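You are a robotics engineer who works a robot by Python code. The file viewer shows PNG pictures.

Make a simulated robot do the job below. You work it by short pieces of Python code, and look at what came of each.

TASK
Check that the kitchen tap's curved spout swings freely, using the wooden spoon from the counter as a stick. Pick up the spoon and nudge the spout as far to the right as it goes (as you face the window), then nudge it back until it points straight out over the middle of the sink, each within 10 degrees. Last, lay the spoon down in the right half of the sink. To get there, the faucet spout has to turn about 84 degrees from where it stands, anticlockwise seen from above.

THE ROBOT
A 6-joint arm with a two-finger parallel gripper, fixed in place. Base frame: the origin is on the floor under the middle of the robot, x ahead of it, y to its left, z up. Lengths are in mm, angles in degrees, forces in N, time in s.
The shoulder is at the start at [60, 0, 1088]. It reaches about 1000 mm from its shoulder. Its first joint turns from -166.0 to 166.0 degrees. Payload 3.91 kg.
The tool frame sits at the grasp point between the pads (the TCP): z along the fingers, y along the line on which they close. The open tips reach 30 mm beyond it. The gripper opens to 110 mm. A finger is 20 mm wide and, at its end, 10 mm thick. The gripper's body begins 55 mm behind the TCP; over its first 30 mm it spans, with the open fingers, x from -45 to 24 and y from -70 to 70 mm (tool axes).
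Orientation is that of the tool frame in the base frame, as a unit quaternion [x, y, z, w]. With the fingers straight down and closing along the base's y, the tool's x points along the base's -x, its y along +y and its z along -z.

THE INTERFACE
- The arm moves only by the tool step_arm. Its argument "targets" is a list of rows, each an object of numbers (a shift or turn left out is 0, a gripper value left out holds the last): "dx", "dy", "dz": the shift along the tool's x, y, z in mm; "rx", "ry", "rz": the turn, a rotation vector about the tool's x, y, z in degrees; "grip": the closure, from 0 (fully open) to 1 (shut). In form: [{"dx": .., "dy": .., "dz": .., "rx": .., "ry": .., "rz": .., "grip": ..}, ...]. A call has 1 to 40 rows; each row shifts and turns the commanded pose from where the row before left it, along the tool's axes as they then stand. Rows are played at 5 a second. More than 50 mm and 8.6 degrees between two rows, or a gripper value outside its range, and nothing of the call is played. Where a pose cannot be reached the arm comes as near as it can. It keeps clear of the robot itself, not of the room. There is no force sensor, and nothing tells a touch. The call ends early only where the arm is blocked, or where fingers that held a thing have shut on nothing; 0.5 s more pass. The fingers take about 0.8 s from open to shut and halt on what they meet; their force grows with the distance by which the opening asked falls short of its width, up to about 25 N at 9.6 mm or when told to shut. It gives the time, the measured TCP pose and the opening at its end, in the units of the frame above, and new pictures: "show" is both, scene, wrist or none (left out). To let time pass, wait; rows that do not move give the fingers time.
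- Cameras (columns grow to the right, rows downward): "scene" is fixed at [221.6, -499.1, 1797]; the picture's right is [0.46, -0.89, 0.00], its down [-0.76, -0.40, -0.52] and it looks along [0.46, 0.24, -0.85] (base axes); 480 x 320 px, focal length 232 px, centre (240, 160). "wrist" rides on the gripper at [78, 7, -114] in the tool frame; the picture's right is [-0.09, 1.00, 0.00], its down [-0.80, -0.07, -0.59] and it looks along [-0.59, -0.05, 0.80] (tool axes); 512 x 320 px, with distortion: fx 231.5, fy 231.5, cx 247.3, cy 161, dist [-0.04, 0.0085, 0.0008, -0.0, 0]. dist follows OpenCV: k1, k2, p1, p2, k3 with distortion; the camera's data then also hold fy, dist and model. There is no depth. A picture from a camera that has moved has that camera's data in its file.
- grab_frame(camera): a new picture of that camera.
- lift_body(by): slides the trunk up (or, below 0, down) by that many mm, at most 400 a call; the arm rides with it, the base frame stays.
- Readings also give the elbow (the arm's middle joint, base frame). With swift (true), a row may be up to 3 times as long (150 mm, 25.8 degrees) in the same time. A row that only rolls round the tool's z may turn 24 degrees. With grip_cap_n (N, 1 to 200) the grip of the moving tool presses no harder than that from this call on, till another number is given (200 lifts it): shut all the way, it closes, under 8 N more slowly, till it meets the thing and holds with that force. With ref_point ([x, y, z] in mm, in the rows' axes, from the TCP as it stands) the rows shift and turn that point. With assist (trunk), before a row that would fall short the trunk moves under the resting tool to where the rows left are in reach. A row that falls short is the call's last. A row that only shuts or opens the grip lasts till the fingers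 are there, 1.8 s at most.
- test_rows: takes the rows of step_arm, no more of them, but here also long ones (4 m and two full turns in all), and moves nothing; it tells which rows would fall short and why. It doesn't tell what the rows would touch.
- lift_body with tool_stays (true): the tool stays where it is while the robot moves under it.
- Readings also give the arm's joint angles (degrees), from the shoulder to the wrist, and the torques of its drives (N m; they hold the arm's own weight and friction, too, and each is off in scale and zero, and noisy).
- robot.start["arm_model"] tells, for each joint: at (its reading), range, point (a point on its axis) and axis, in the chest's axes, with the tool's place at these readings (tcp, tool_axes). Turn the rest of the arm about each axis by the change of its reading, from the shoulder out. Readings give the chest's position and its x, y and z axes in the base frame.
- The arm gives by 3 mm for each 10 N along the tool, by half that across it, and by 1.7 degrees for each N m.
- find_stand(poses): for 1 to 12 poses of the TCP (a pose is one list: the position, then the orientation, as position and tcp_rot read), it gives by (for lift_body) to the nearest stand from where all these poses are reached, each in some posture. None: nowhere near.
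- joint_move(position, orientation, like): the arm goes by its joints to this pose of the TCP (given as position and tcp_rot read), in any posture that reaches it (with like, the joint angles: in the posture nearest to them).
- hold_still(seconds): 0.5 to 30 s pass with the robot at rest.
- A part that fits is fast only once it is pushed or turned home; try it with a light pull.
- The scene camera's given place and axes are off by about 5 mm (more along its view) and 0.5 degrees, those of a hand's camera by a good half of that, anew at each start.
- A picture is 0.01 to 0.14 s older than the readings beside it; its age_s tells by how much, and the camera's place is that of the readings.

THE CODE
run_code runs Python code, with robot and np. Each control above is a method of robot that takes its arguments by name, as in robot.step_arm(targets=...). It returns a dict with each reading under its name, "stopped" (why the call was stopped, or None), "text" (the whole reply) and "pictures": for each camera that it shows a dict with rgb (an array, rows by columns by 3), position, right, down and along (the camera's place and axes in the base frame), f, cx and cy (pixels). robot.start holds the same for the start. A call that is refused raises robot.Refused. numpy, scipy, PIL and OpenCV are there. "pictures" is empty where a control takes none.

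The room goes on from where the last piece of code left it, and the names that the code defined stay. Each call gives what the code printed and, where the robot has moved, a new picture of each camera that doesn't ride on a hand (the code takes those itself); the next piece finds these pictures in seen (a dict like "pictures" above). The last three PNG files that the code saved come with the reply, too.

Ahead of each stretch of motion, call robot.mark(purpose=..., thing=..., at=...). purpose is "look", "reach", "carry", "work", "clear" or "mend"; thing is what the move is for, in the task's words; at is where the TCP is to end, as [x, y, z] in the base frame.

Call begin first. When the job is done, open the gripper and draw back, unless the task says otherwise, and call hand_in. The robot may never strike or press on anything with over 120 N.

Request:
begin()

```text
The code runs in /workdir/runs/start0.
time_s: 0.0
position: [358.5, -28.1, 1410.3]
tcp_rot: [-0.001, 1.0, 0.0, -0.001]
gripper_width: 110.1
joint angles: [-7.5, -1.1, 0.0, 67.6, -0.1, 113.5, 7.4]
joint torques: [-0.49, -5.7, -0.95, -8.1, -0.79, 0.09, -0.14]
elbow: [3.5, -11.1, 1518.2]
trunk travel left (down, up): [-503.0, 37.0]
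chest position: [0.0, 0.4, 1088.8]
chest axes: [[1.0, 0.0002, 0.0], [-0.0002, 1.0, 0.0], [0.0, 0.0, 1.0]]
at 0 s; pictures: scene
```

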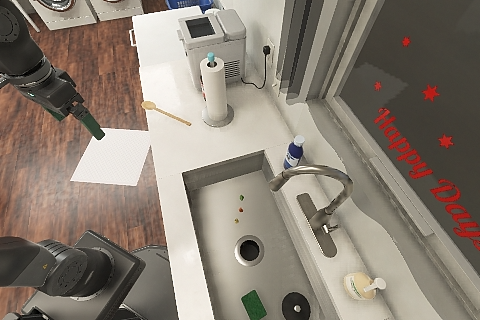

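```python
import pprint
from PIL import Image
import cv2
s=robot.start
print({k:(v if k!='pictures' else None) for k,v in s.items() if k!='text'})
for k,p in s['pictures'].items(): print(k,{a:b for a,b in p.items() if a!='rgb'})
r=robot.grab_frame(camera='scene')
print(r.keys())
S0=r['pictures']['scene']
r=robot.grab_frame(camera='wrist')
W0=r['pictures']['wrist']
print({a:b for a,b in W0.items() if a!='rgb'})
Image.fromarray(S0['rgb']).resize((1440,960),Image.LANCZOS).save('s.png')
Image.fromarray(W0['rgb']).resize((1536,960),Image.LANCZOS).save('w.png')
```

```text
{'stopped': None, 'time_s': 0.0, 'position': [358.5, -28.1, 1410.3], 'tcp_rot': [-0.001, 1.0, 0.0, -0.001], 'gripper_width': 110.1, 'joint angles': [-7.5, -1.1, 0.0, 67.6, -0.1, 113.5, 7.4], 'joint torques': [-0.49, -5.7, -0.95, -8.1, -0.79, 0.09, -0.14], 'elbow': [3.5, -11.1, 1518.2], 'trunk travel left (down, up)': [-503.0, 37.0], 'chest position': [0.0, 0.4, 1088.8], 'chest axes': [[1.0, 0.0002, 0.0], [-0.0002, 1.0, 0.0], [0.0, 0.0, 1.0]], 'pictures': None, 'arm_model': {'at': [-7.5, -1.13, 0.0, 67.65, -0.09, 113.5, 7.41], 'range': [[-164.0, 164.0], [-84.0, 118.0], [0.0, 0.0], [2.0, 152.0], [-164.0, 164.0], [-115.0, 115.0], [-172.0, 172.0]], 'point': [[60.0, 0.0, -179.9], [60.0, 0.0, 0.1], [57.5, -0.3, 129.1], [2.0, -7.6, 429.1], [126.5, 8.8, 429.1], [357.6, -26.4, 526.7], [357.6, -26.6, 456.7]], 'axis': [[0.0, 0.0, -1.0], [-0.1305, 0.9914, 0.0], [0.0, 0.0, 0.0], [-0.1305, 0.9914, 0.0], [0.9094, 0.1197, 0.3984], [-0.1299, 0.9915, -0.0015], [-0.0002, -0.0016, -1.0]], 'slides': [False, False, False, False, False, False, False], 'tcp': [357.6, -26.8, 321.7], 'tool_axes': [[-1.0, -0.001, 0.0002], [-0.001, 1.0, -0.0016], [-0.0002, -0.0016, -1.0]]}}
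scene {'position': array([ 221.6, -499.1, 1797. ]), 'right': array([ 0.4643, -0.8857,  0.    ]), 'down': array([-0.7555, -0.3961, -0.5218]), 'along': array([ 0.4621,  0.2423, -0.8531]), 'f': 232.1, 'cx': 240.0, 'cy': 160.0, 'age_s': 0.08}
wrist {'position': array([ 280.7,  -21. , 1523.7]), 'right': array([ 8.740e-02,  9.961e-01, -2.000e-04]), 'down': array([ 0.8009, -0.0701,  0.5946]), 'along': array([ 0.5923, -0.0521, -0.804 ]), 'f': 231.5, 'cx': 247.3, 'cy': 161.0, 'fy': 231.5, 'dist': array([-0.04  ,  0.0085,  0.0008, -0.    ,  0.    ]), 'model': 'radial', 'age_s': 0.032}
dict_keys(['stopped', 'text', 'taken', 'pictures'])
{'position': array([ 280.7,  -21. , 1523.7]), 'right': array([ 8.740e-02,  9.961e-01, -2.000e-04]), 'down': array([ 0.8009, -0.0701,  0.5946]), 'along': array([ 0.5923, -0.0521, -0.804 ]), 'f': 231.5, 'cx': 247.3, 'cy': 161.0, 'fy': 231.5, 'dist': array([-0.04  ,  0.0085,  0.0008, -0.    ,  0.    ]), 'model': 'radial', 'age_s': 0.032}
at 0 s; pictures: s.png, w.png
```

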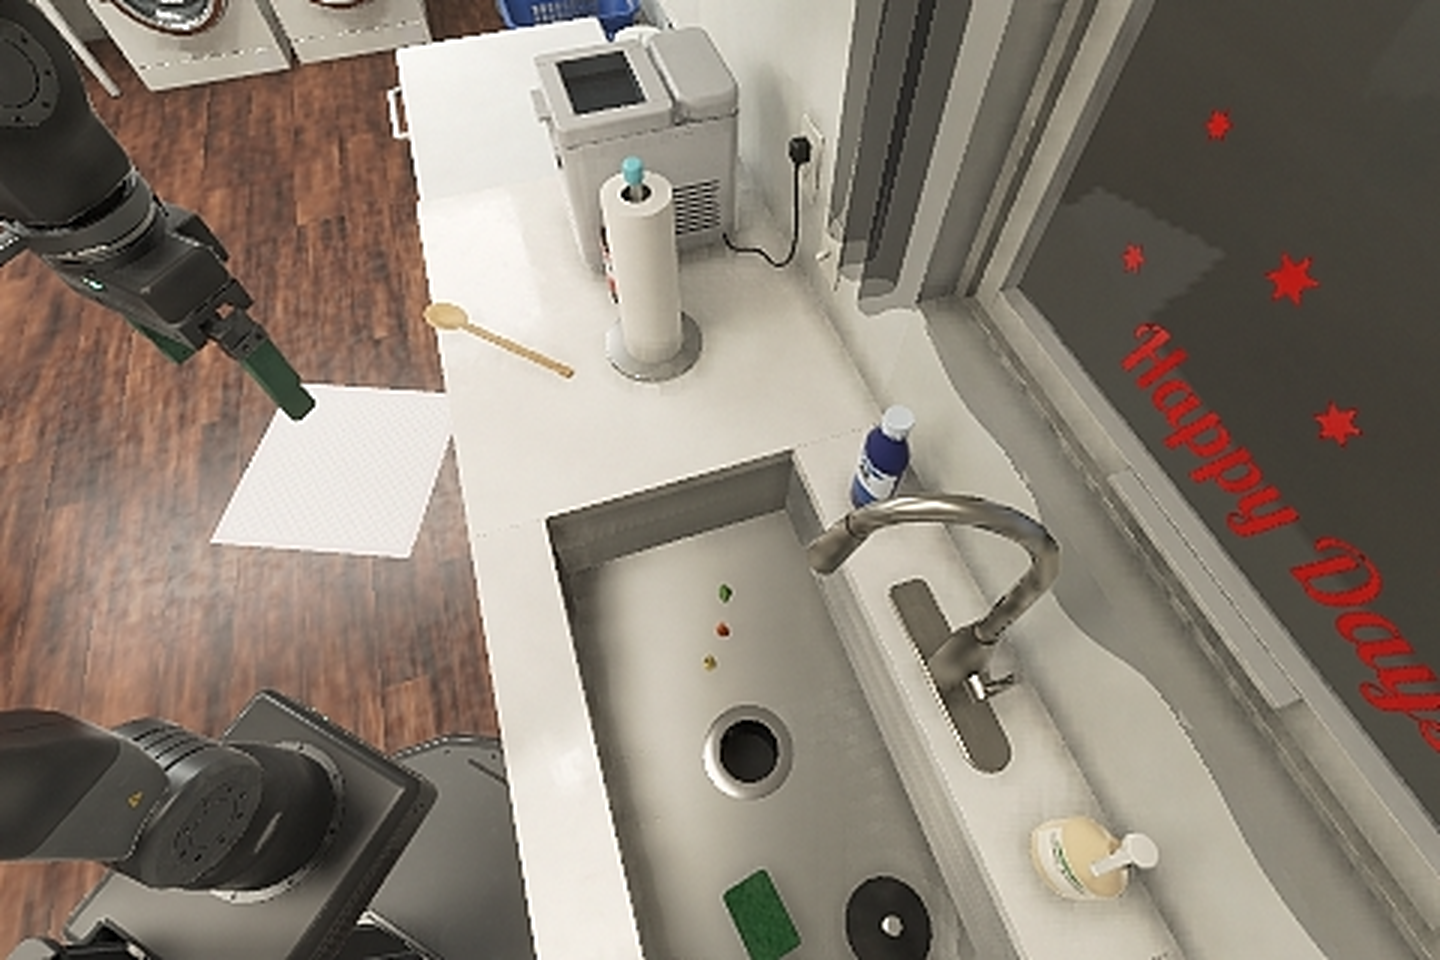

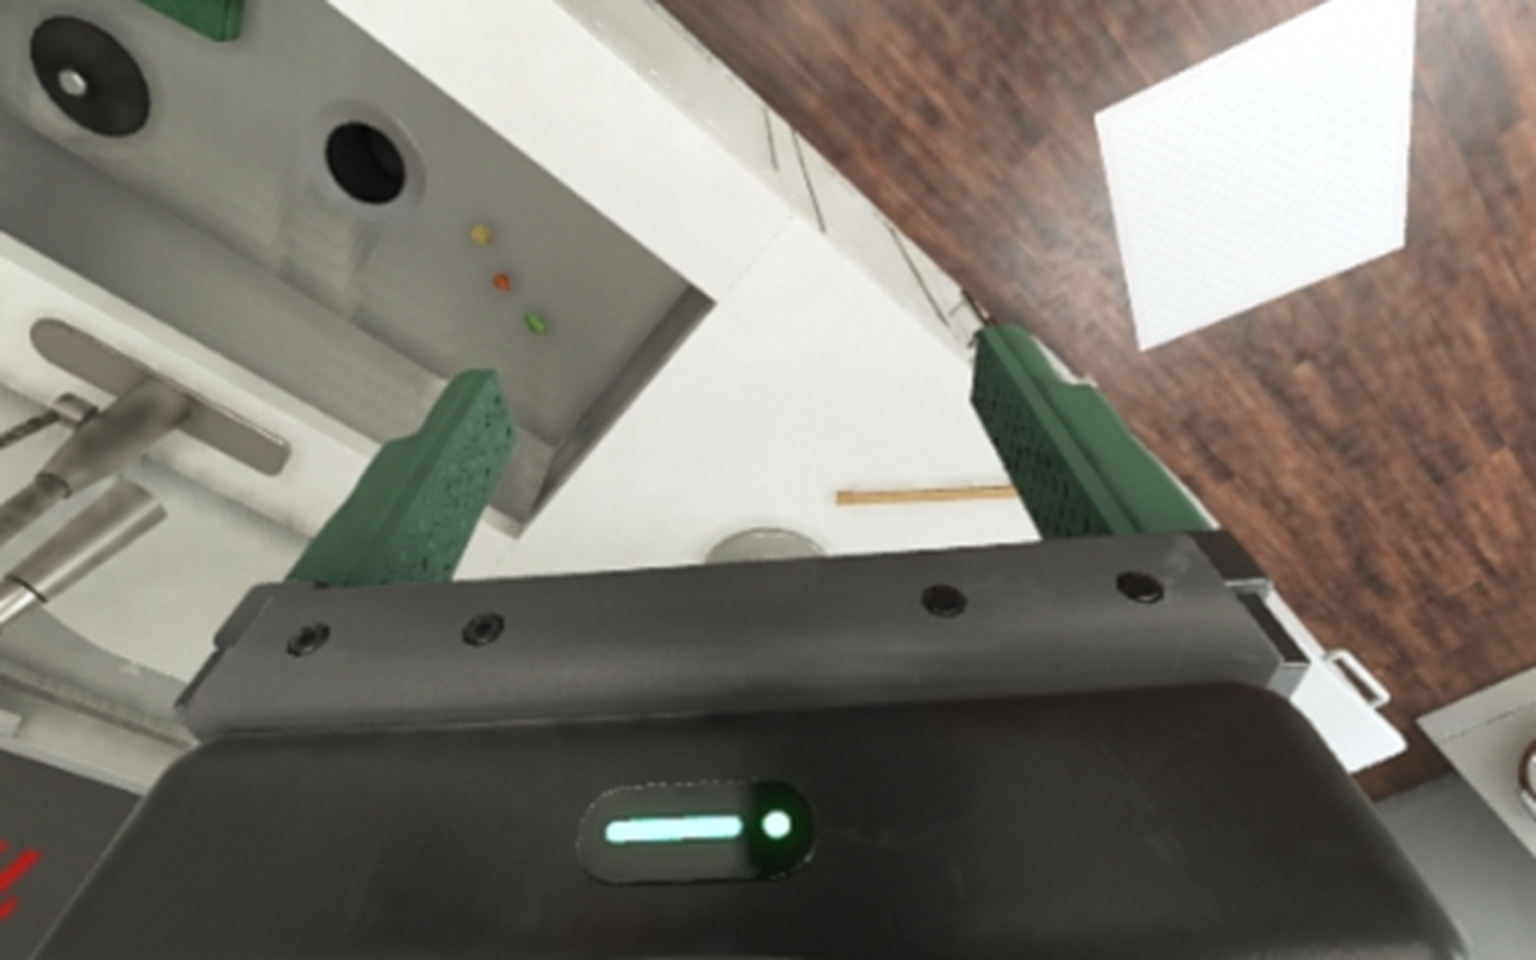

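```python
from scipy.spatial.transform import Rotation as Rot
np.set_printoptions(precision=1,suppress=True)
def ray(P,u,v):
    if 'dist' in P:
        K=np.array([[P['f'],0,P['cx']],[0,P.get('fy',P['f']),P['cy']],[0,0,1]])
        x,y=cv2.undistortPoints(np.array([[[u,v]]],float),K,np.array(P['dist'],float))[0,0]
    else: x,y=(u-P['cx'])/P['f'],(v-P['cy'])/P['f']
    d=P['along']+x*P['right']+y*P['down']; return np.array(P['position'],float),d/np.linalg.norm(d)
def proj(P,X):
    X=np.atleast_2d(np.array(X,float))-P['position']
    c=np.stack([X@P['right'],X@P['down'],X@P['along']],1)
    if 'dist' in P:
        K=np.array([[P['f'],0,P['cx']],[0,P.get('fy',P['f']),P['cy']],[0,0,1]])
        return cv2.projectPoints(c,np.zeros(3),np.zeros(3),K,np.array(P['dist'],float))[0][:,0]
    return np.stack([P['cx']+P['f']*c[:,0]/c[:,2],P['cy']+P['f']*c[:,1]/c[:,2]],1)
def tri(rs):
    A=np.zeros((3,3));b=np.zeros(3)
    for o,d in rs:
        M=np.eye(3)-np.outer(d,d);A+=M;b+=M@o
    X=np.linalg.solve(A,b)
    return X,[round(float(np.linalg.norm(np.cross(X-o,d))),1) for o,d in rs]
def onz(P,u,v,z):
    o,d=ray(P,u,v);return o+d*(z-o[2])/d[2]
def un(p,s=3,x0=0,y0=0): return ((p[0]+.5)/s-.5+x0,(p[1]+.5)/s-.5+y0)
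def crop(P,box,s,name):
    Image.fromarray(P['rgb']).crop(box).resize(((box[2]-box[0])*s,(box[3]-box[1])*s),Image.BICUBIC).save(name)
C={'drain':((748,750),(365,162)),'green':((725,593),(535,323)),'red':((723,630),(502,282)),'yel':((710,662),(481,235)),
'FL':((547,518),(717,303)),'BL':((793,450),(520,537)),'spoon end':((572,374),(837,498)),'tip':((820,560),(145,497)),'knob':((892,925),(71,82)),
'plateL':((903,580),(289,462)),'plateR':((995,771),(33,330)),'mat1':((212,542),(1415,0)),'mat2':((409,557),(1096,117)),'joint':((858,523),(22,590)),'collar':((988,630),(52,487))}
for k,(a,b) in C.items(): print(k,*tri([ray(S0,*un(a)),ray(W0,*un(b))]))
crop(S0,(255,125,385,270),8,'a.png'); crop(S0,(130,85,245,140),10,'b.png'); crop(W0,(0,90,130,230),8,'c.png')
```

```text
drain [ 407.5 -443.   724. ] [5.5, 5.5]
green [ 605.  -302.9  733.2] [5.9, 5.9]
red [ 549.6 -328.5  732.8] [4.6, 4.6]
yel [ 493.1 -335.   737.4] [5.2, 5.2]
FL [518.9 -64.7 930.8] [3.4, 3.4]
BL [ 788.2 -323.3  919.3] [7.2, 7.2]
spoon end [742.7  40.6 944. ] [6.5, 6.5]
tip [ 526.9 -449.8 1160.7] [3.0, 3.0]
knob [ 299.8 -700.6  745.1] [5.5, 5.5]
plateL [ 661.3 -542.8  922.6] [8.2, 8.2]
plateR [ 486.8 -720.6  921.8] [4.6, 4.6]
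mat1 [ 362.3 1155.9   66.2] [32.2, 32.2]
mat2 [543.8 622.2  84.6] [0.7, 0.7]
joint [ 533.8 -472.4 1243.2] [5.1, 5.1]
collar [ 576.  -636.9 1067.5] [6.7, 6.7]
at 0 s; pictures: a.png, b.png, c.png
```

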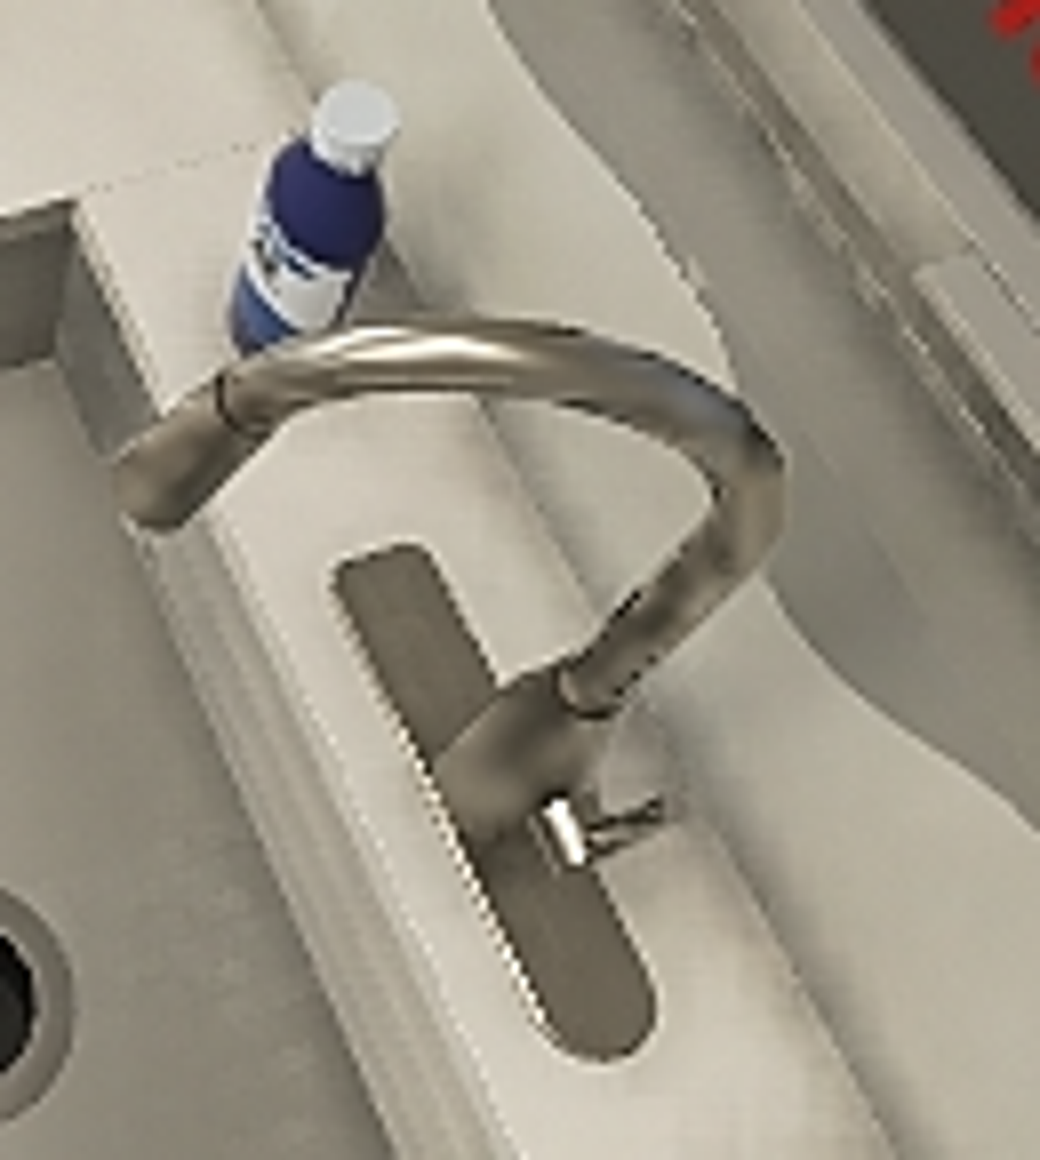

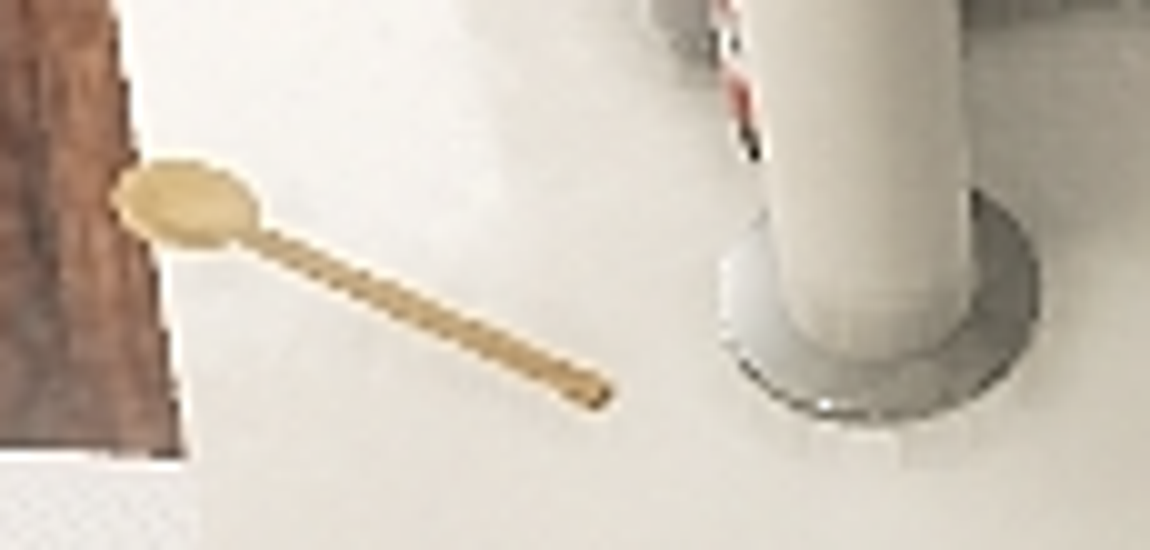

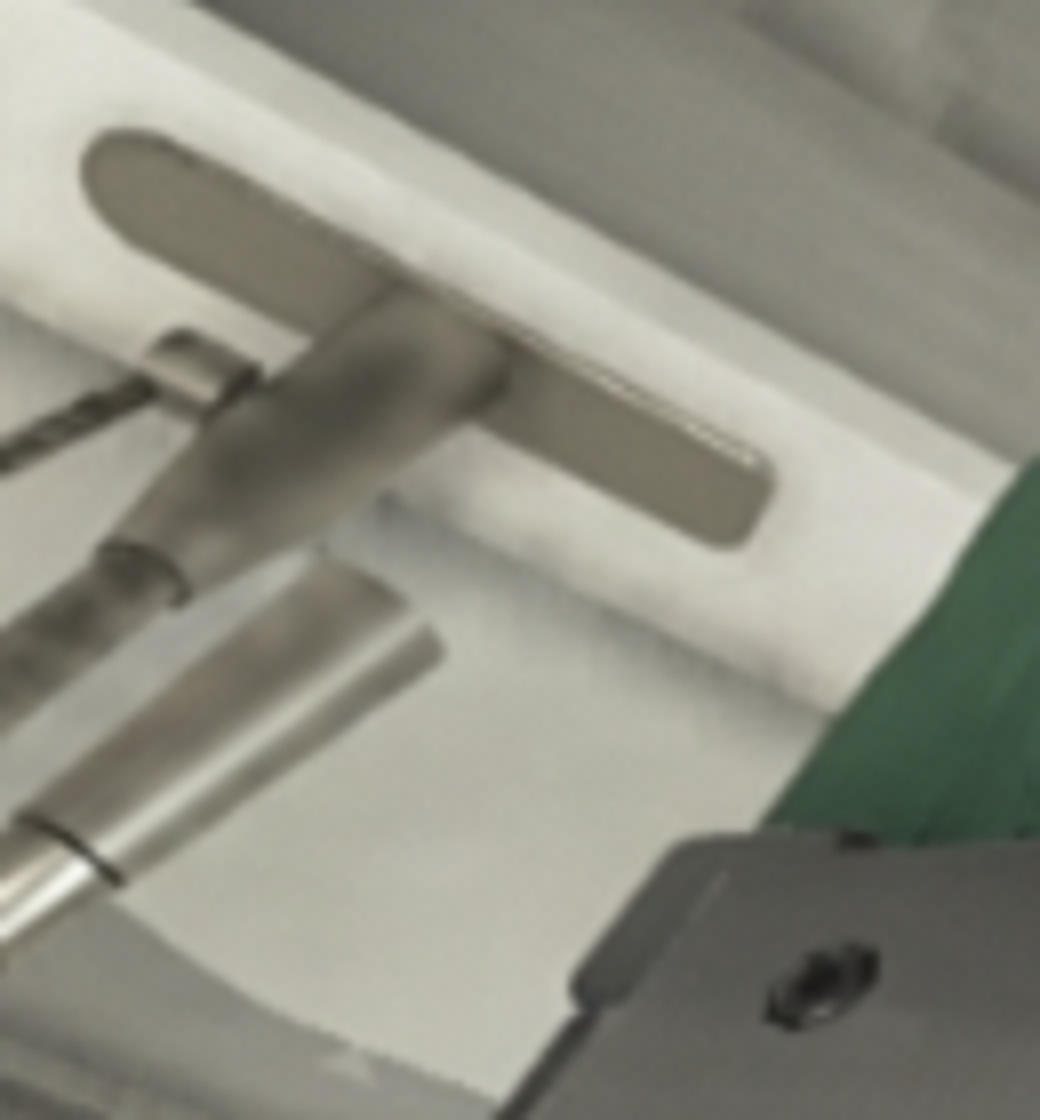

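```python
def ortho(P,z,xr,yr,res=1.0,name=None,grid=100):
    xs=np.arange(xr[1],xr[0],-res); ys=np.arange(yr[1],yr[0],-res)
    Y,X=np.meshgrid(ys,xs)
    pts=np.stack([X.ravel(),Y.ravel(),np.full(X.size,z)],1)
    c=(pts-P['position'])@np.stack([P['right'],P['down'],P['along']],1)
    x=c[:,0]/c[:,2];y=c[:,1]/c[:,2]
    if 'dist' in P:
        k1,k2,p1,p2,_=P['dist'];r2=x*x+y*y;f=1+k1*r2+k2*r2*r2
        x,y=x*f+2*p1*x*y+p2*(r2+2*x*x),y*f+p1*(r2+2*y*y)+2*p2*x*y
    u=P['cx']+P['f']*x;v=P['cy']+P['f']*y;u[c[:,2]<=0]=-10
    im=cv2.remap(P['rgb'],u.reshape(X.shape).astype('f'),v.reshape(X.shape).astype('f'),cv2.INTER_CUBIC)
    for gx in range(int(np.ceil(xr[0]/grid))*grid,xr[1],grid):
        r_=int((xr[1]-gx)/res);cv2.line(im,(0,r_),(im.shape[1],r_),(0,160,255),1);cv2.putText(im,f'x{gx}',(2,r_-2),0,.45,(255,0,0),1)
    for gy in range(int(np.ceil(yr[0]/grid))*grid,yr[1],grid):
        c_=int((yr[1]-gy)/res);cv2.line(im,(c_,0),(c_,im.shape[0]),(0,160,255),1);cv2.putText(im,f'y{gy}',(c_+2,12),0,.45,(255,0,0),1)
    if name: Image.fromarray(im).save(name)
    return im
ortho(S0,922,(100,1150),(-950,500),1.2,'a.png')
ortho(S0,728,(100,800),(-900,0),0.9,'b.png')
for z in (920,930,940):
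    print(z,onz(S0,*un((608,396),10,130,85),z),onz(S0,*un((250,235),10,130,85),z),onz(S0,*un((115,185),10,130,85),z),onz(W0,*un((837,498)),z),onz(W0,*un((1015,492)),z))
print('towel',onz(S0,*un((880,300),10,130,85),925))
print(proj(S0,[[358.5,-28.1-60,1380.3],[358.5,-28.1+60,1380.3]])*3+1)
crop(S0,(0,50,130,160),8,'c.png')
```

```text
920 [765.9  60.5 920. ] [769.8 283.5 920. ] [765.3 368.2 920. ] [753.5  41.2 920. ] [762.2 236.2 920. ]
930 [759.7  54.1 930. ] [763.6 274.6 930. ] [759.1 358.4 930. ] [745.7  40.1 930. ] [754.3 232.  930. ]
940 [753.5  47.8 940. ] [757.3 265.6 940. ] [752.9 348.5 940. ] [737.8  39.1 940. ] [746.3 227.7 940. ]
towel [877.9 -28.2 925. ]
[[317.4 415.5]
 [203.6 358.5]]
at 0 s; pictures: a.png, b.png, c.png
```

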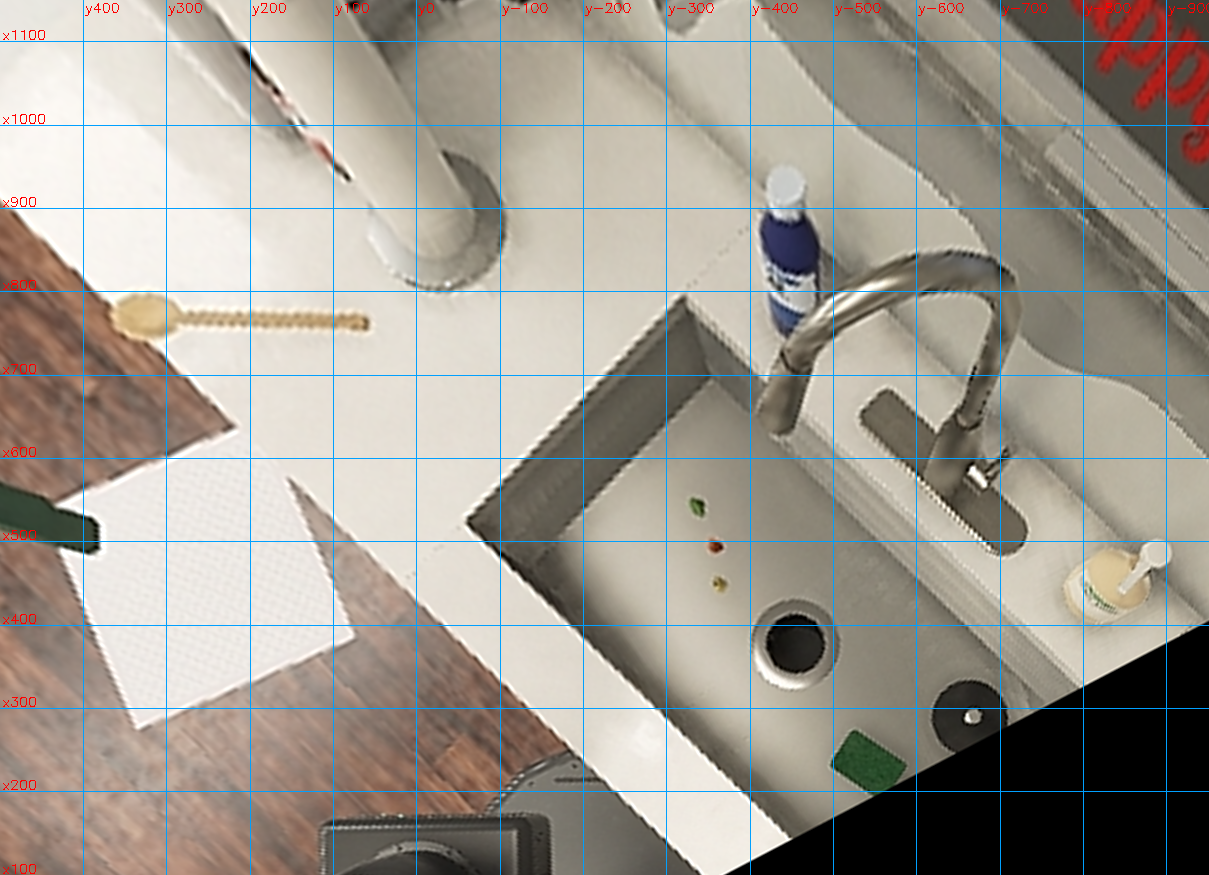

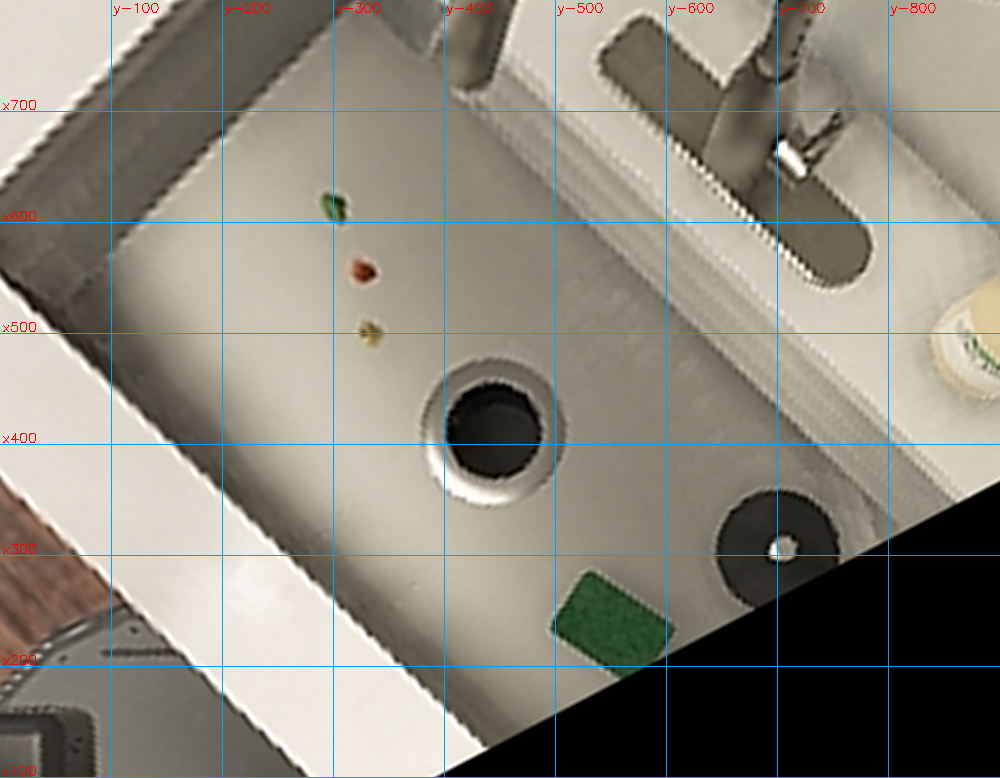

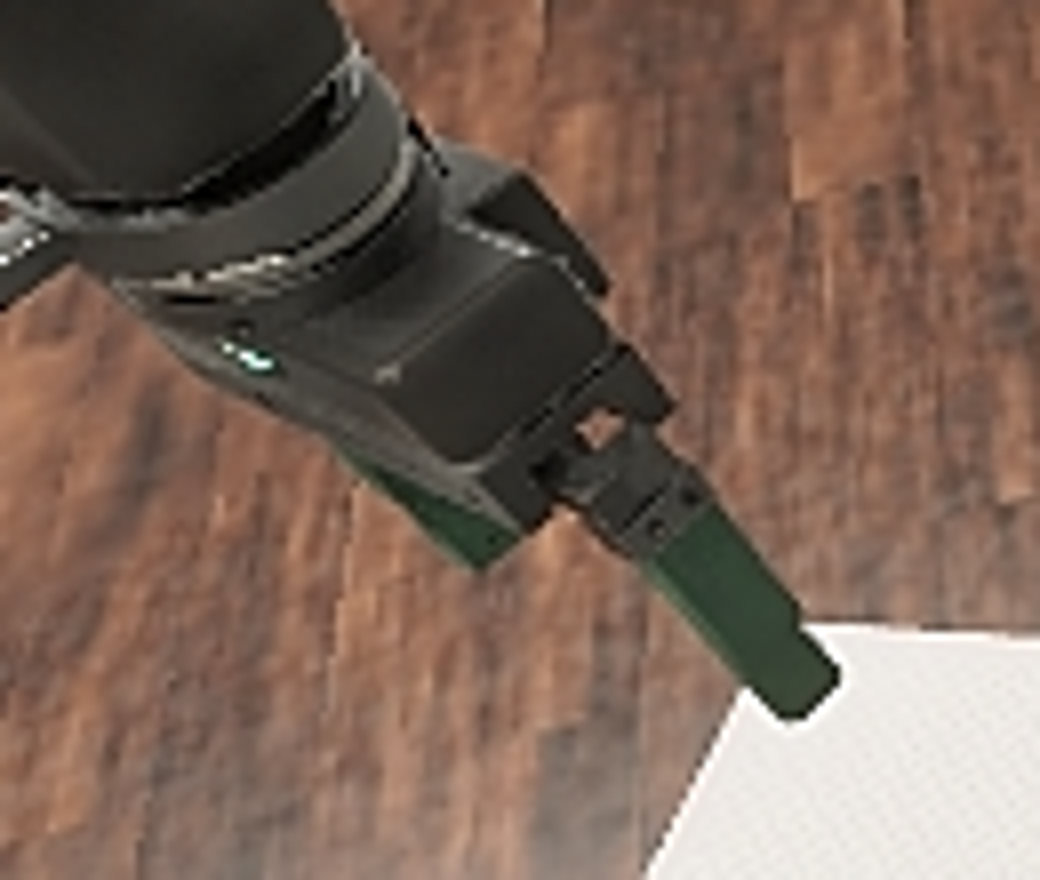

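```python
def Rdown(psi): return Rot.from_euler('z',psi,degrees=True)*Rot.from_quat([0,1,0,0])
def rows_from(p0,R0,poses):
    rows=[];p=np.array(p0,float);R=R0
    for q,Rq,g in poses:
        d=R.inv().apply(np.array(q,float)-p);rv=(R.inv()*Rq).as_rotvec(degrees=True)
        row=dict(dx=float(d[0]),dy=float(d[1]),dz=float(d[2]),rx=float(rv[0]),ry=float(rv[1]),rz=float(rv[2]))
        if g is not None: row['grip']=float(g)
        rows.append(row);p=np.array(q,float);R=Rq
    return rows
def ease(n,a=0.25):
    t=(np.arange(n)+.5)/n;v=np.minimum(1,np.minimum(t,1-t)/a);s=np.cumsum(v);return s/s[-1]
def bez(P,s):
    P=[np.array(p,float) for p in P]
    while len(P)>1: P=[a*(1-s)+b*s for a,b in zip(P[:-1],P[1:])]
    return P[0]
def stat(rows): print(len(rows),'rows max',max(np.linalg.norm([r['dx'],r['dy'],r['dz']]) for r in rows),max(np.linalg.norm([r['rx'],r['ry'],r['rz']]) for r in rows))
last=robot.start
def cur(): return np.array(last['position'],float),Rot.from_quat(last['tcp_rot'])
def yaw(R): v=R.apply([-1,0,0]);return np.degrees(np.arctan2(v[1],v[0]))
log=[]
def go(rows,**k):
    global last
    last=robot.step_arm(targets=rows,show='both',**k);log.append(last);print(last['text']);print('yaw',yaw(cur()[1]));return last['pictures']['scene'],last['pictures']['wrist']
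def big(P,name,s=3): Image.fromarray(P['rgb']).resize((P['rgb'].shape[1]*s,P['rgb'].shape[0]*s),Image.BICUBIC).save(name)
p0,R0=cur()
poses=[(bez([p0,[600,45,1330],[715,95,1090]],s),Rdown(88*s),0.5*s) for s in ease(17)]
rows=rows_from(p0,R0,poses);stat(rows)
print(robot.test_rows(targets=rows)['text'])
for p,a in [([750,130,950],88),([520,-300,1215],-70),([240,-670,1215],8),([280,-470,755],-45)]:
    print(robot.find_stand(poses=[list(map(float,p))+list(map(float,Rdown(a).as_quat()))])['text'])
```

```text
17 rows max 40.357079099929344 6.894009216589872
every row is in reach
by: 0.0
by: 0.0
by: None
by: 0.0
at 0 s; pictures: scene
```

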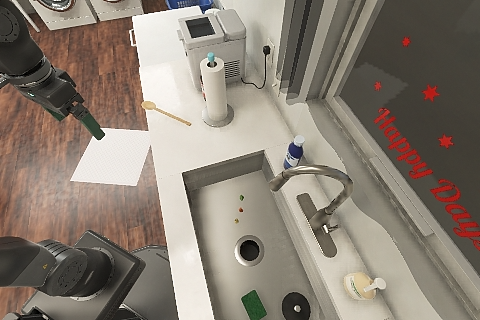

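```python
from scipy.optimize import least_squares
AM=robot.start['arm_model']
def fk(q,chest=np.array([0,0.4,1088.8])):
    R=Rot.identity();t=np.zeros(3);pts=[]
    for i in range(7):
        a=np.array(AM['axis'][i]);p=np.array(AM['point'][i]);pts.append(R.apply(p)+t+chest)
        if np.linalg.norm(a)<.5: continue
        Ri=Rot.from_rotvec(a/np.linalg.norm(a)*(q[i]-AM['at'][i]),degrees=True)
        t=t+R.apply(p-Ri.apply(p));R=R*Ri
    return R.apply(AM['tcp'])+t+chest,R*Rot.from_matrix(np.array(AM['tool_axes']).T),np.array(pts)
def ik(p,R,q0,chest=np.array([0,0.4,1088.8])):
    idx=[0,1,3,4,5,6]
    def f(x):
        q=np.zeros(7);q[idx]=x;a,b,_=fk(q,chest);return np.r_[a-p,(b*R.inv()).as_rotvec()*300]
    s=least_squares(f,np.array(q0,float)[idx]);q=np.zeros(7);q[idx]=s.x;return q,round(float(np.linalg.norm(s.fun)),1)
q0=robot.start['joint angles']
for p,a in [([750,130,950],88),([520,-300,1215],-70),([350,-430,1215],-45),([260,-600,1215],-10),([240,-670,1215],8),([270,-680,1200],0),([280,-470,755],-45)]:
    print(p,a,*ik(np.array(p,float),Rdown(a),q0))
print(robot.test_rows(targets=rows_from(p0,R0,[([350,-430,1215],Rdown(-45),None),([240,-670,1215],Rdown(8),None)]))['text'])
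```

```text
[750, 130, 950] 88 [-16.   65.6   0.   42.    0.   72.4 -72. ] 0.0
[520, -300, 1215] -70 [26.3 32.2  0.  59.3  0.  88.5 43.7] 0.0
[350, -430, 1215] -45 [48.8 28.1  0.  65.4  0.  86.5 -3.8] 0.0
[260, -600, 1215] -10 [ 65.7  44.6   0.   39.2   0.   96.3 -55.7] 0.0
[240, -670, 1215] 8 [ 69.6  56.6   0.   17.2   0.  106.2 -77.6] 0.0
[270, -680, 1200] 0 [ 67.6  60.8   0.   11.3   0.  107.9 -67.6] 0.0
[280, -470, 755] -45 [  72.1   67.9    0.    82.3 -180.   -29.8  152.9] 0.0
every row is in reach
at 0 s; pictures: scene
```

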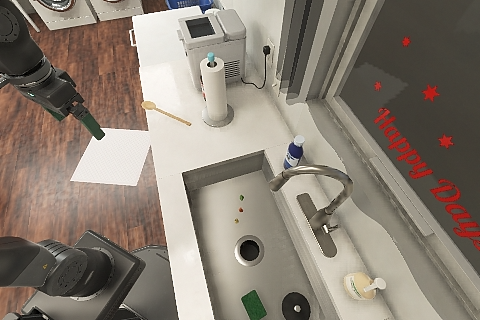

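```python
robot.mark(purpose='reach',thing='wooden spoon',at=[715,95,1090])
S1,W1=go(rows)
big(S1,'s.png');big(W1,'w.png')
```

```text
time_s: 4.5
position: [714.8, 94.1, 1092.2]
tcp_rot: [-0.694, 0.72, -0.002, 0.002]
gripper_width: 55.1
joint angles: [-13.9, 51.3, 0.0, 46.4, -0.1, 81.9, -74.0]
joint torques: [-0.7, -27.2, -0.96, -7.9, -0.84, 0.0, -0.1]
elbow: [354.8, 74.4, 1394.8]
joints allow a turn about the tool's z of: [240.0, -90.0]
trunk travel left (down, up): [-503.0, 37.0]
chest position: [2.7, 1.3, 1088.1]
chest axes: [[1.0, 0.0, -0.0017], [0.0, 1.0, -0.0005], [0.0017, 0.0005, 1.0]]
yaw 87.89319589917856
at 4 s; pictures: scene, s.png, w.png
```

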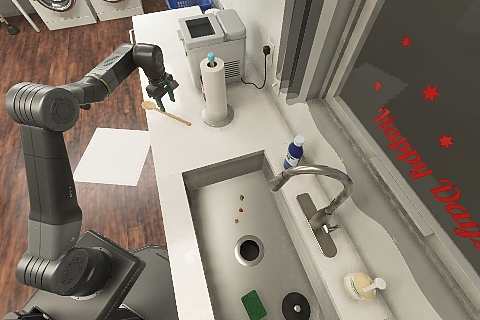

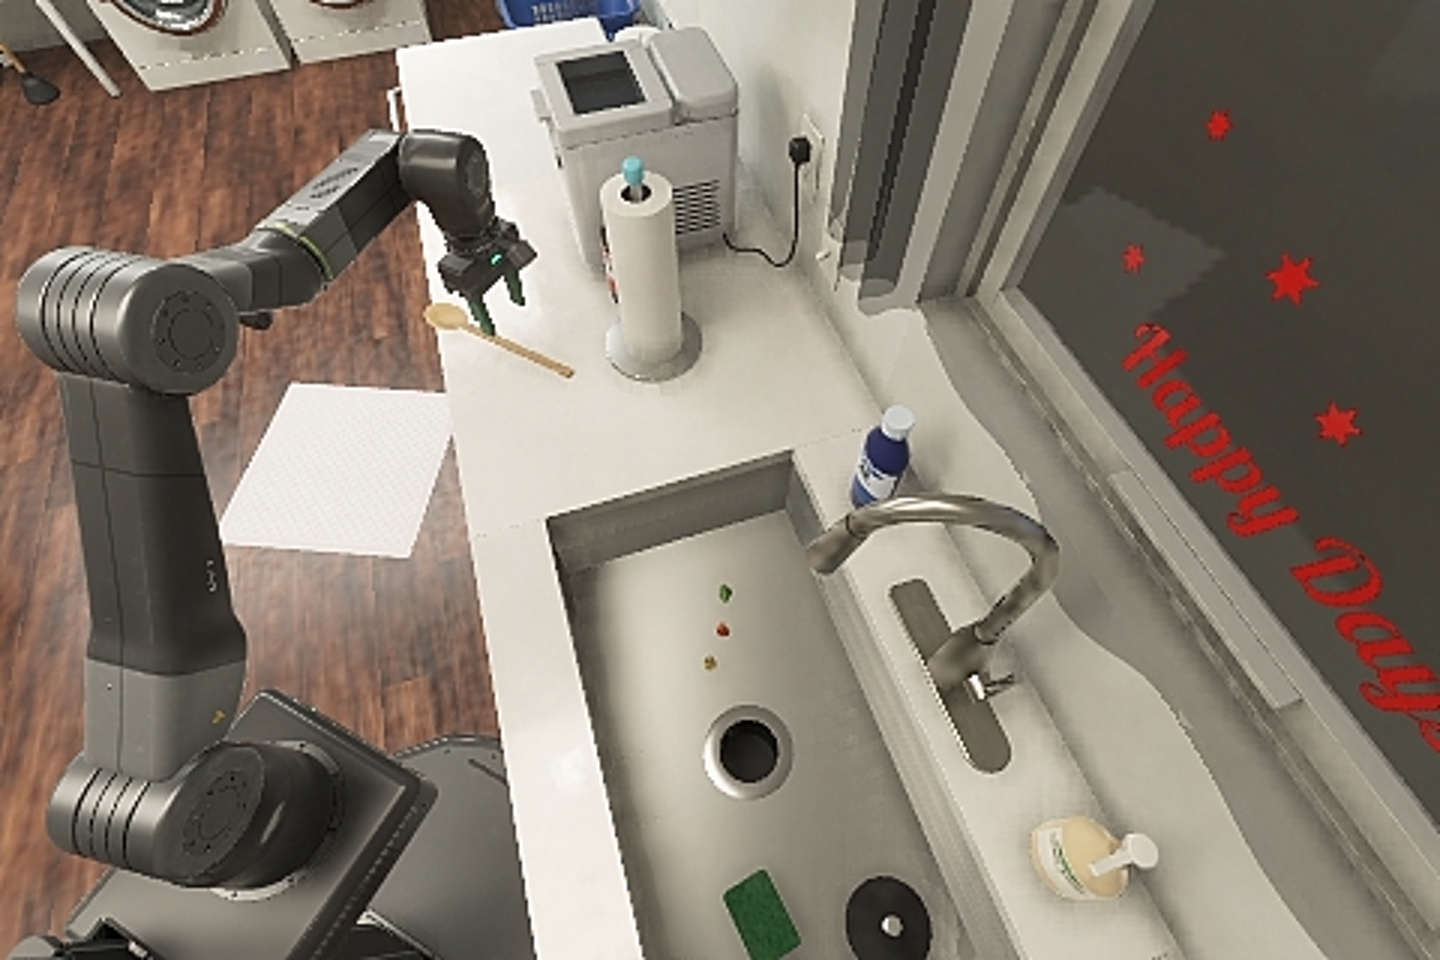

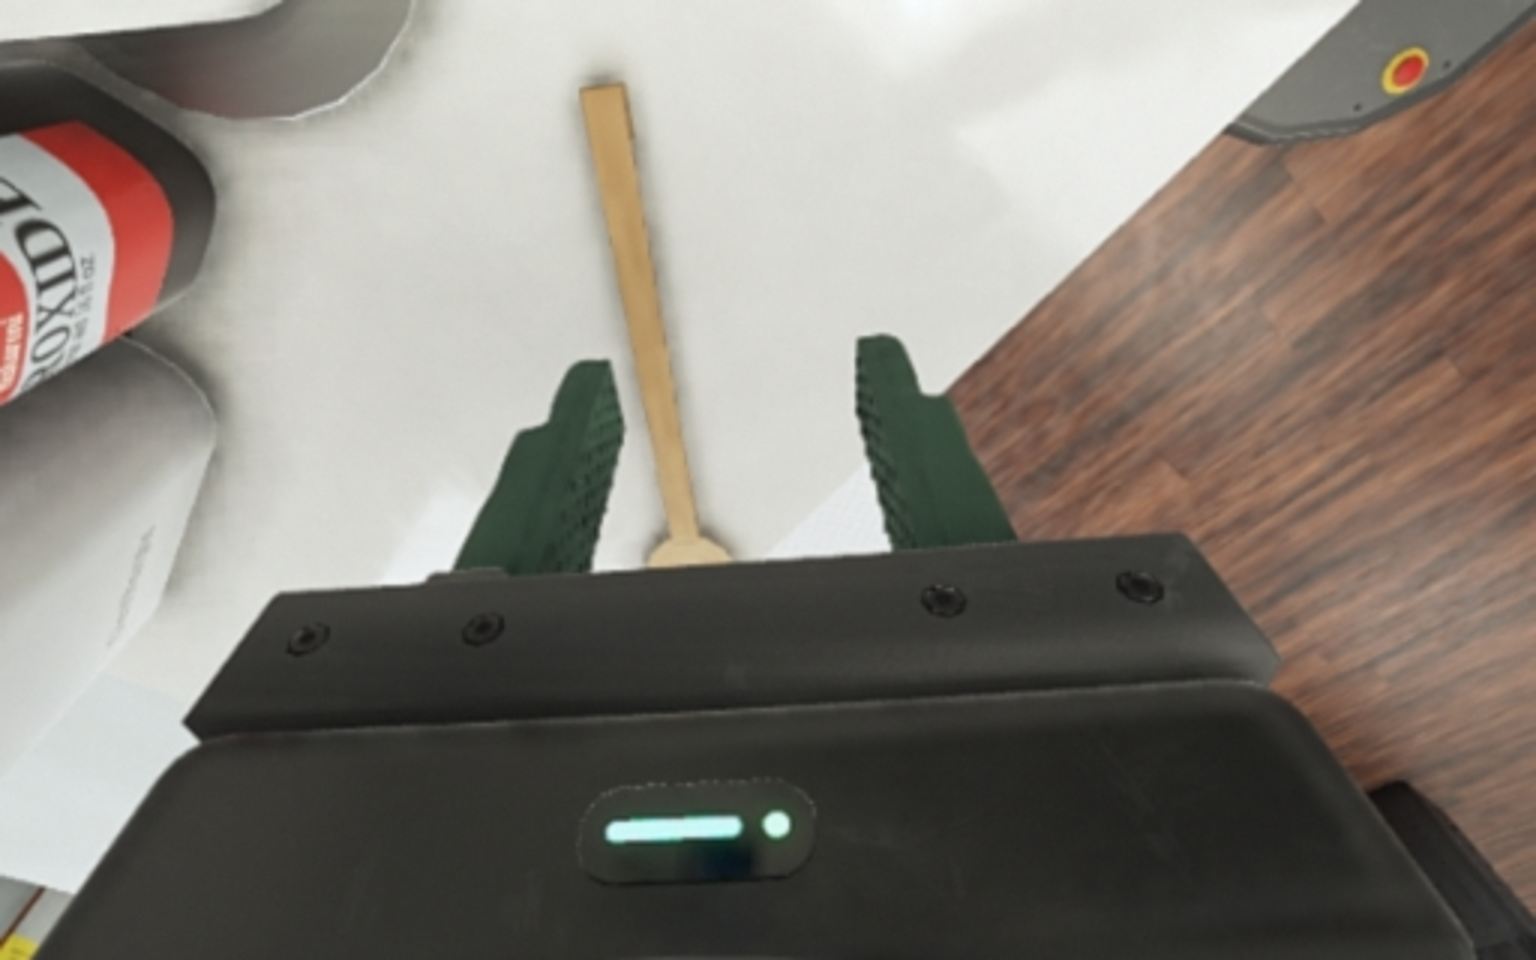

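```python
e0=un((837,498));e1=un((602,87));es=un((608,396),10,130,85)
print(tri([ray(W0,*e0),ray(W1,*e1)]),tri([ray(S0,*es),ray(W1,*e1)]))
for z in (920,930,940): print(z,onz(W1,*e1,z),onz(W1,*un((684,539)),z),onz(W1,*un((581,90)),z),onz(W1,*un((624,84)),z))
p,R=cur()
for w in (27.55,):
    pts=[p+R.apply([x,y,30]) for y in (-w,w) for x in (10,-10)]
    print(proj(W1,pts)*3+1)
print(proj(W0,[p0+R0.apply([x,y,30]) for y in (-55,55) for x in (10,-10)])*3+1)
print((proj(S1,[p+R.apply([0,y,30]) for y in (-32,32)]+[W1['position']])-[130,35]+.5)*10-.5)
crop(S1,(130,35,230,135),10,'a.png');crop(W1,(170,10,330,200),6,'b.png');crop(W0,(225,100,360,195),8,'c.png')
```

```text
(array([764.7,  42.4, 905.6]), [0.2, 0.2]) (array([753.2,  41.2, 946.6]), [4.4, 4.4])
920 [761.9  40.9 920. ] [770.  258.5 920. ] [769.8  40.9 920. ] [753.7  41.  920. ]
930 [759.9  40.1 930. ] [767.7 250.  930. ] [767.5  40.  930. ] [752.   40.2 930. ]
940 [758.   39.2 940. ] [765.5 241.5 940. ] [765.3  39.1 940. ] [750.4  39.3 940. ]
[[623.8 359.8]
 [639.2 433.8]
 [866.9 339.9]
 [865.7 416.6]]
[[499.7 368.6]
 [523.4 441.2]
 [984.9 328.7]
 [975.4 406.7]]
[[461.9 686.1]
 [368.3 781.7]
 [473.9 543. ]]
at 4 s; pictures: a.png, b.png, c.png
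```

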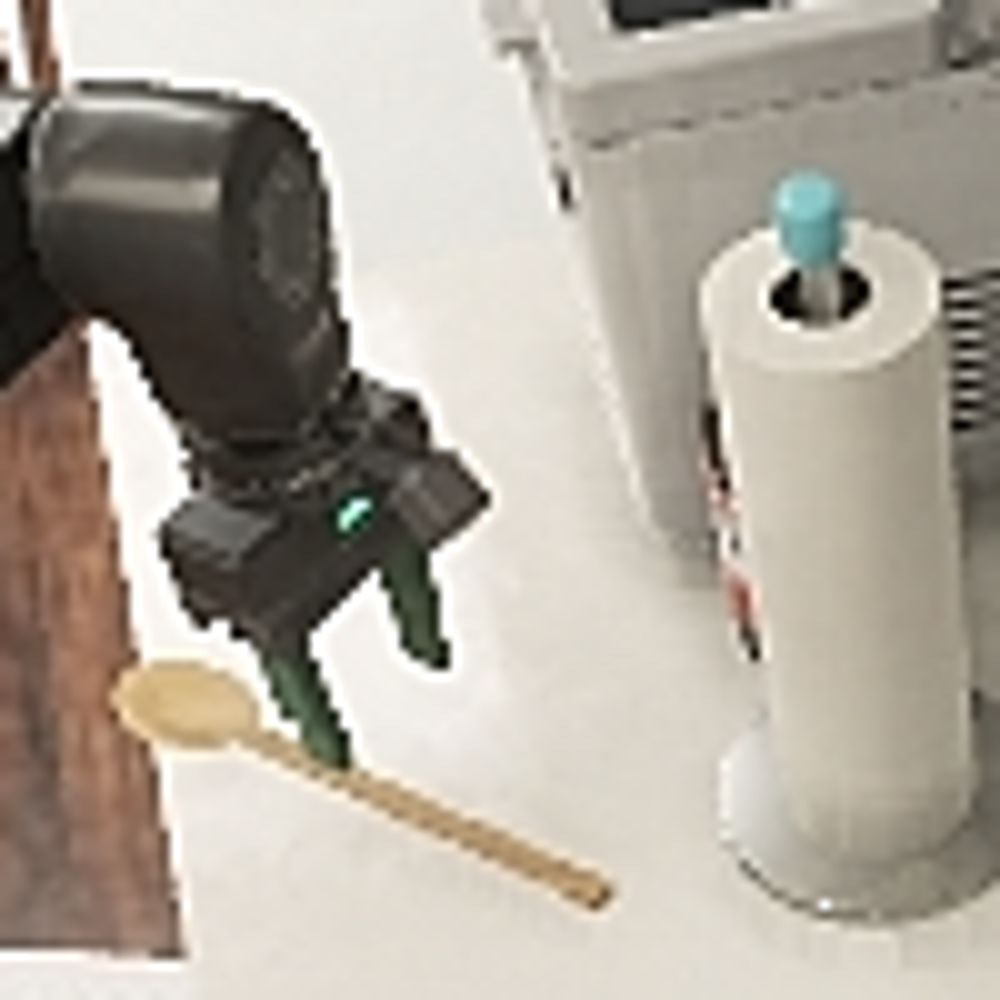

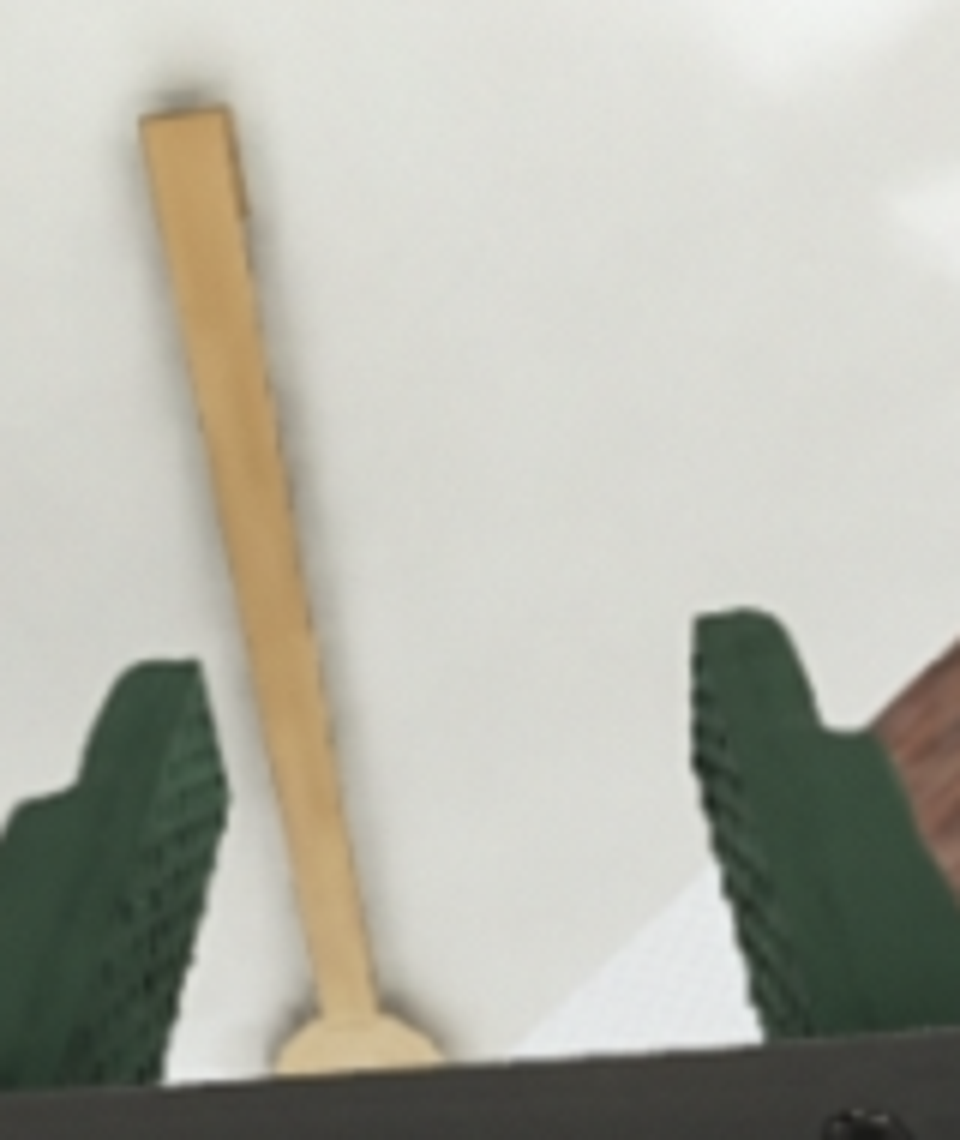

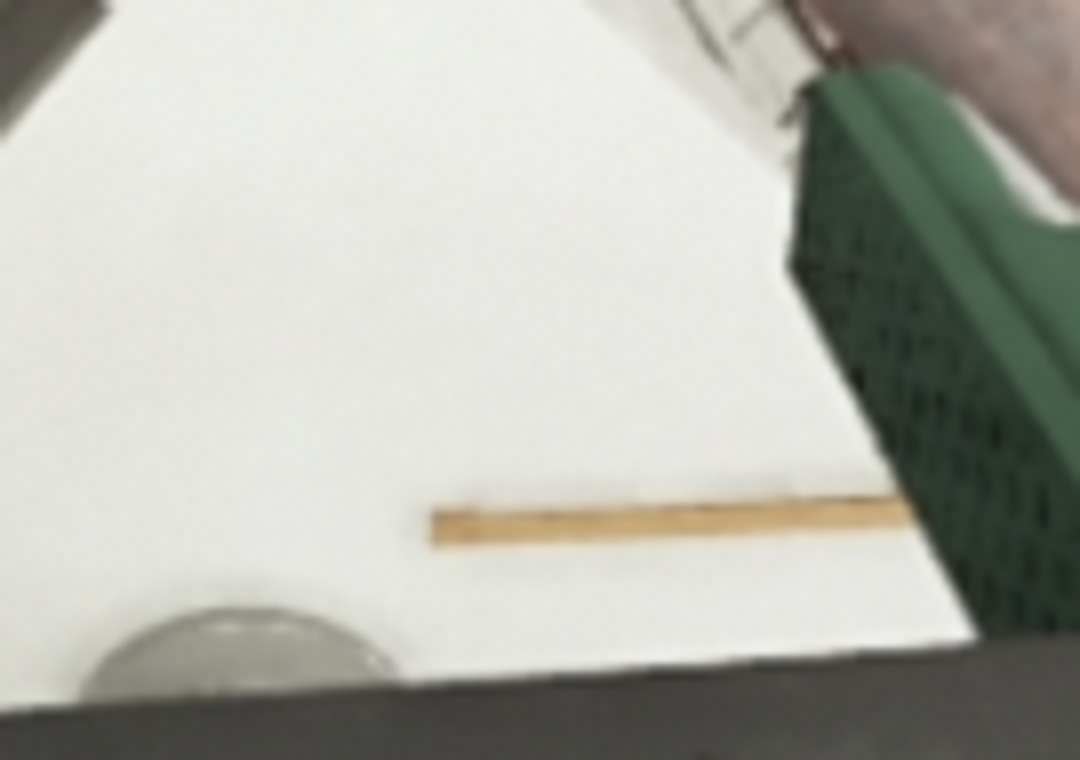

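```python
def sheet(items,name,r=10,s=12,cols=6):
    n=len(items);W=(2*r+1)*s;im=np.full((((n-1)//cols+1)*(W+4),cols*(W+4),3),255,np.uint8)
    for i,(P,(u,v),t) in enumerate(items):
        g=(np.arange(W)-(W-1)/2)/s;U,V=np.meshgrid(g+u,g+v)
        c=cv2.remap(P['rgb'],U.astype('f'),V.astype('f'),cv2.INTER_CUBIC)
        cv2.drawMarker(c,(W//2,W//2),(255,0,0),0,14,1);cv2.putText(c,t,(2,14),0,.5,(0,0,255),1)
        im[(i//cols)*(W+4):(i//cols)*(W+4)+W,(i%cols)*(W+4):(i%cols)*(W+4)+W]=c
    Image.fromarray(im).save(name)
it=[]
for k in ['drain','green','red','yel','FL','BL','knob','mat2','spoon end']:
    it+=[(S0,un(C[k][0]),k),(W0,un(C[k][1]),k)]
it+=[(S0,un((472,537)),'seam'),(W0,un((793,215)),'seam'),(S0,un((212,542)),'mat1'),(W0,un((1143,350)),'mat3'),(S0,un((293,383)),'mat4'),(W0,un((1404,246)),'mat4')]
it[-2]=(S1,un((293,383)),'mat4')
sheet(it,'a.png')
```

```text
at 4 s; pictures: a.png
```

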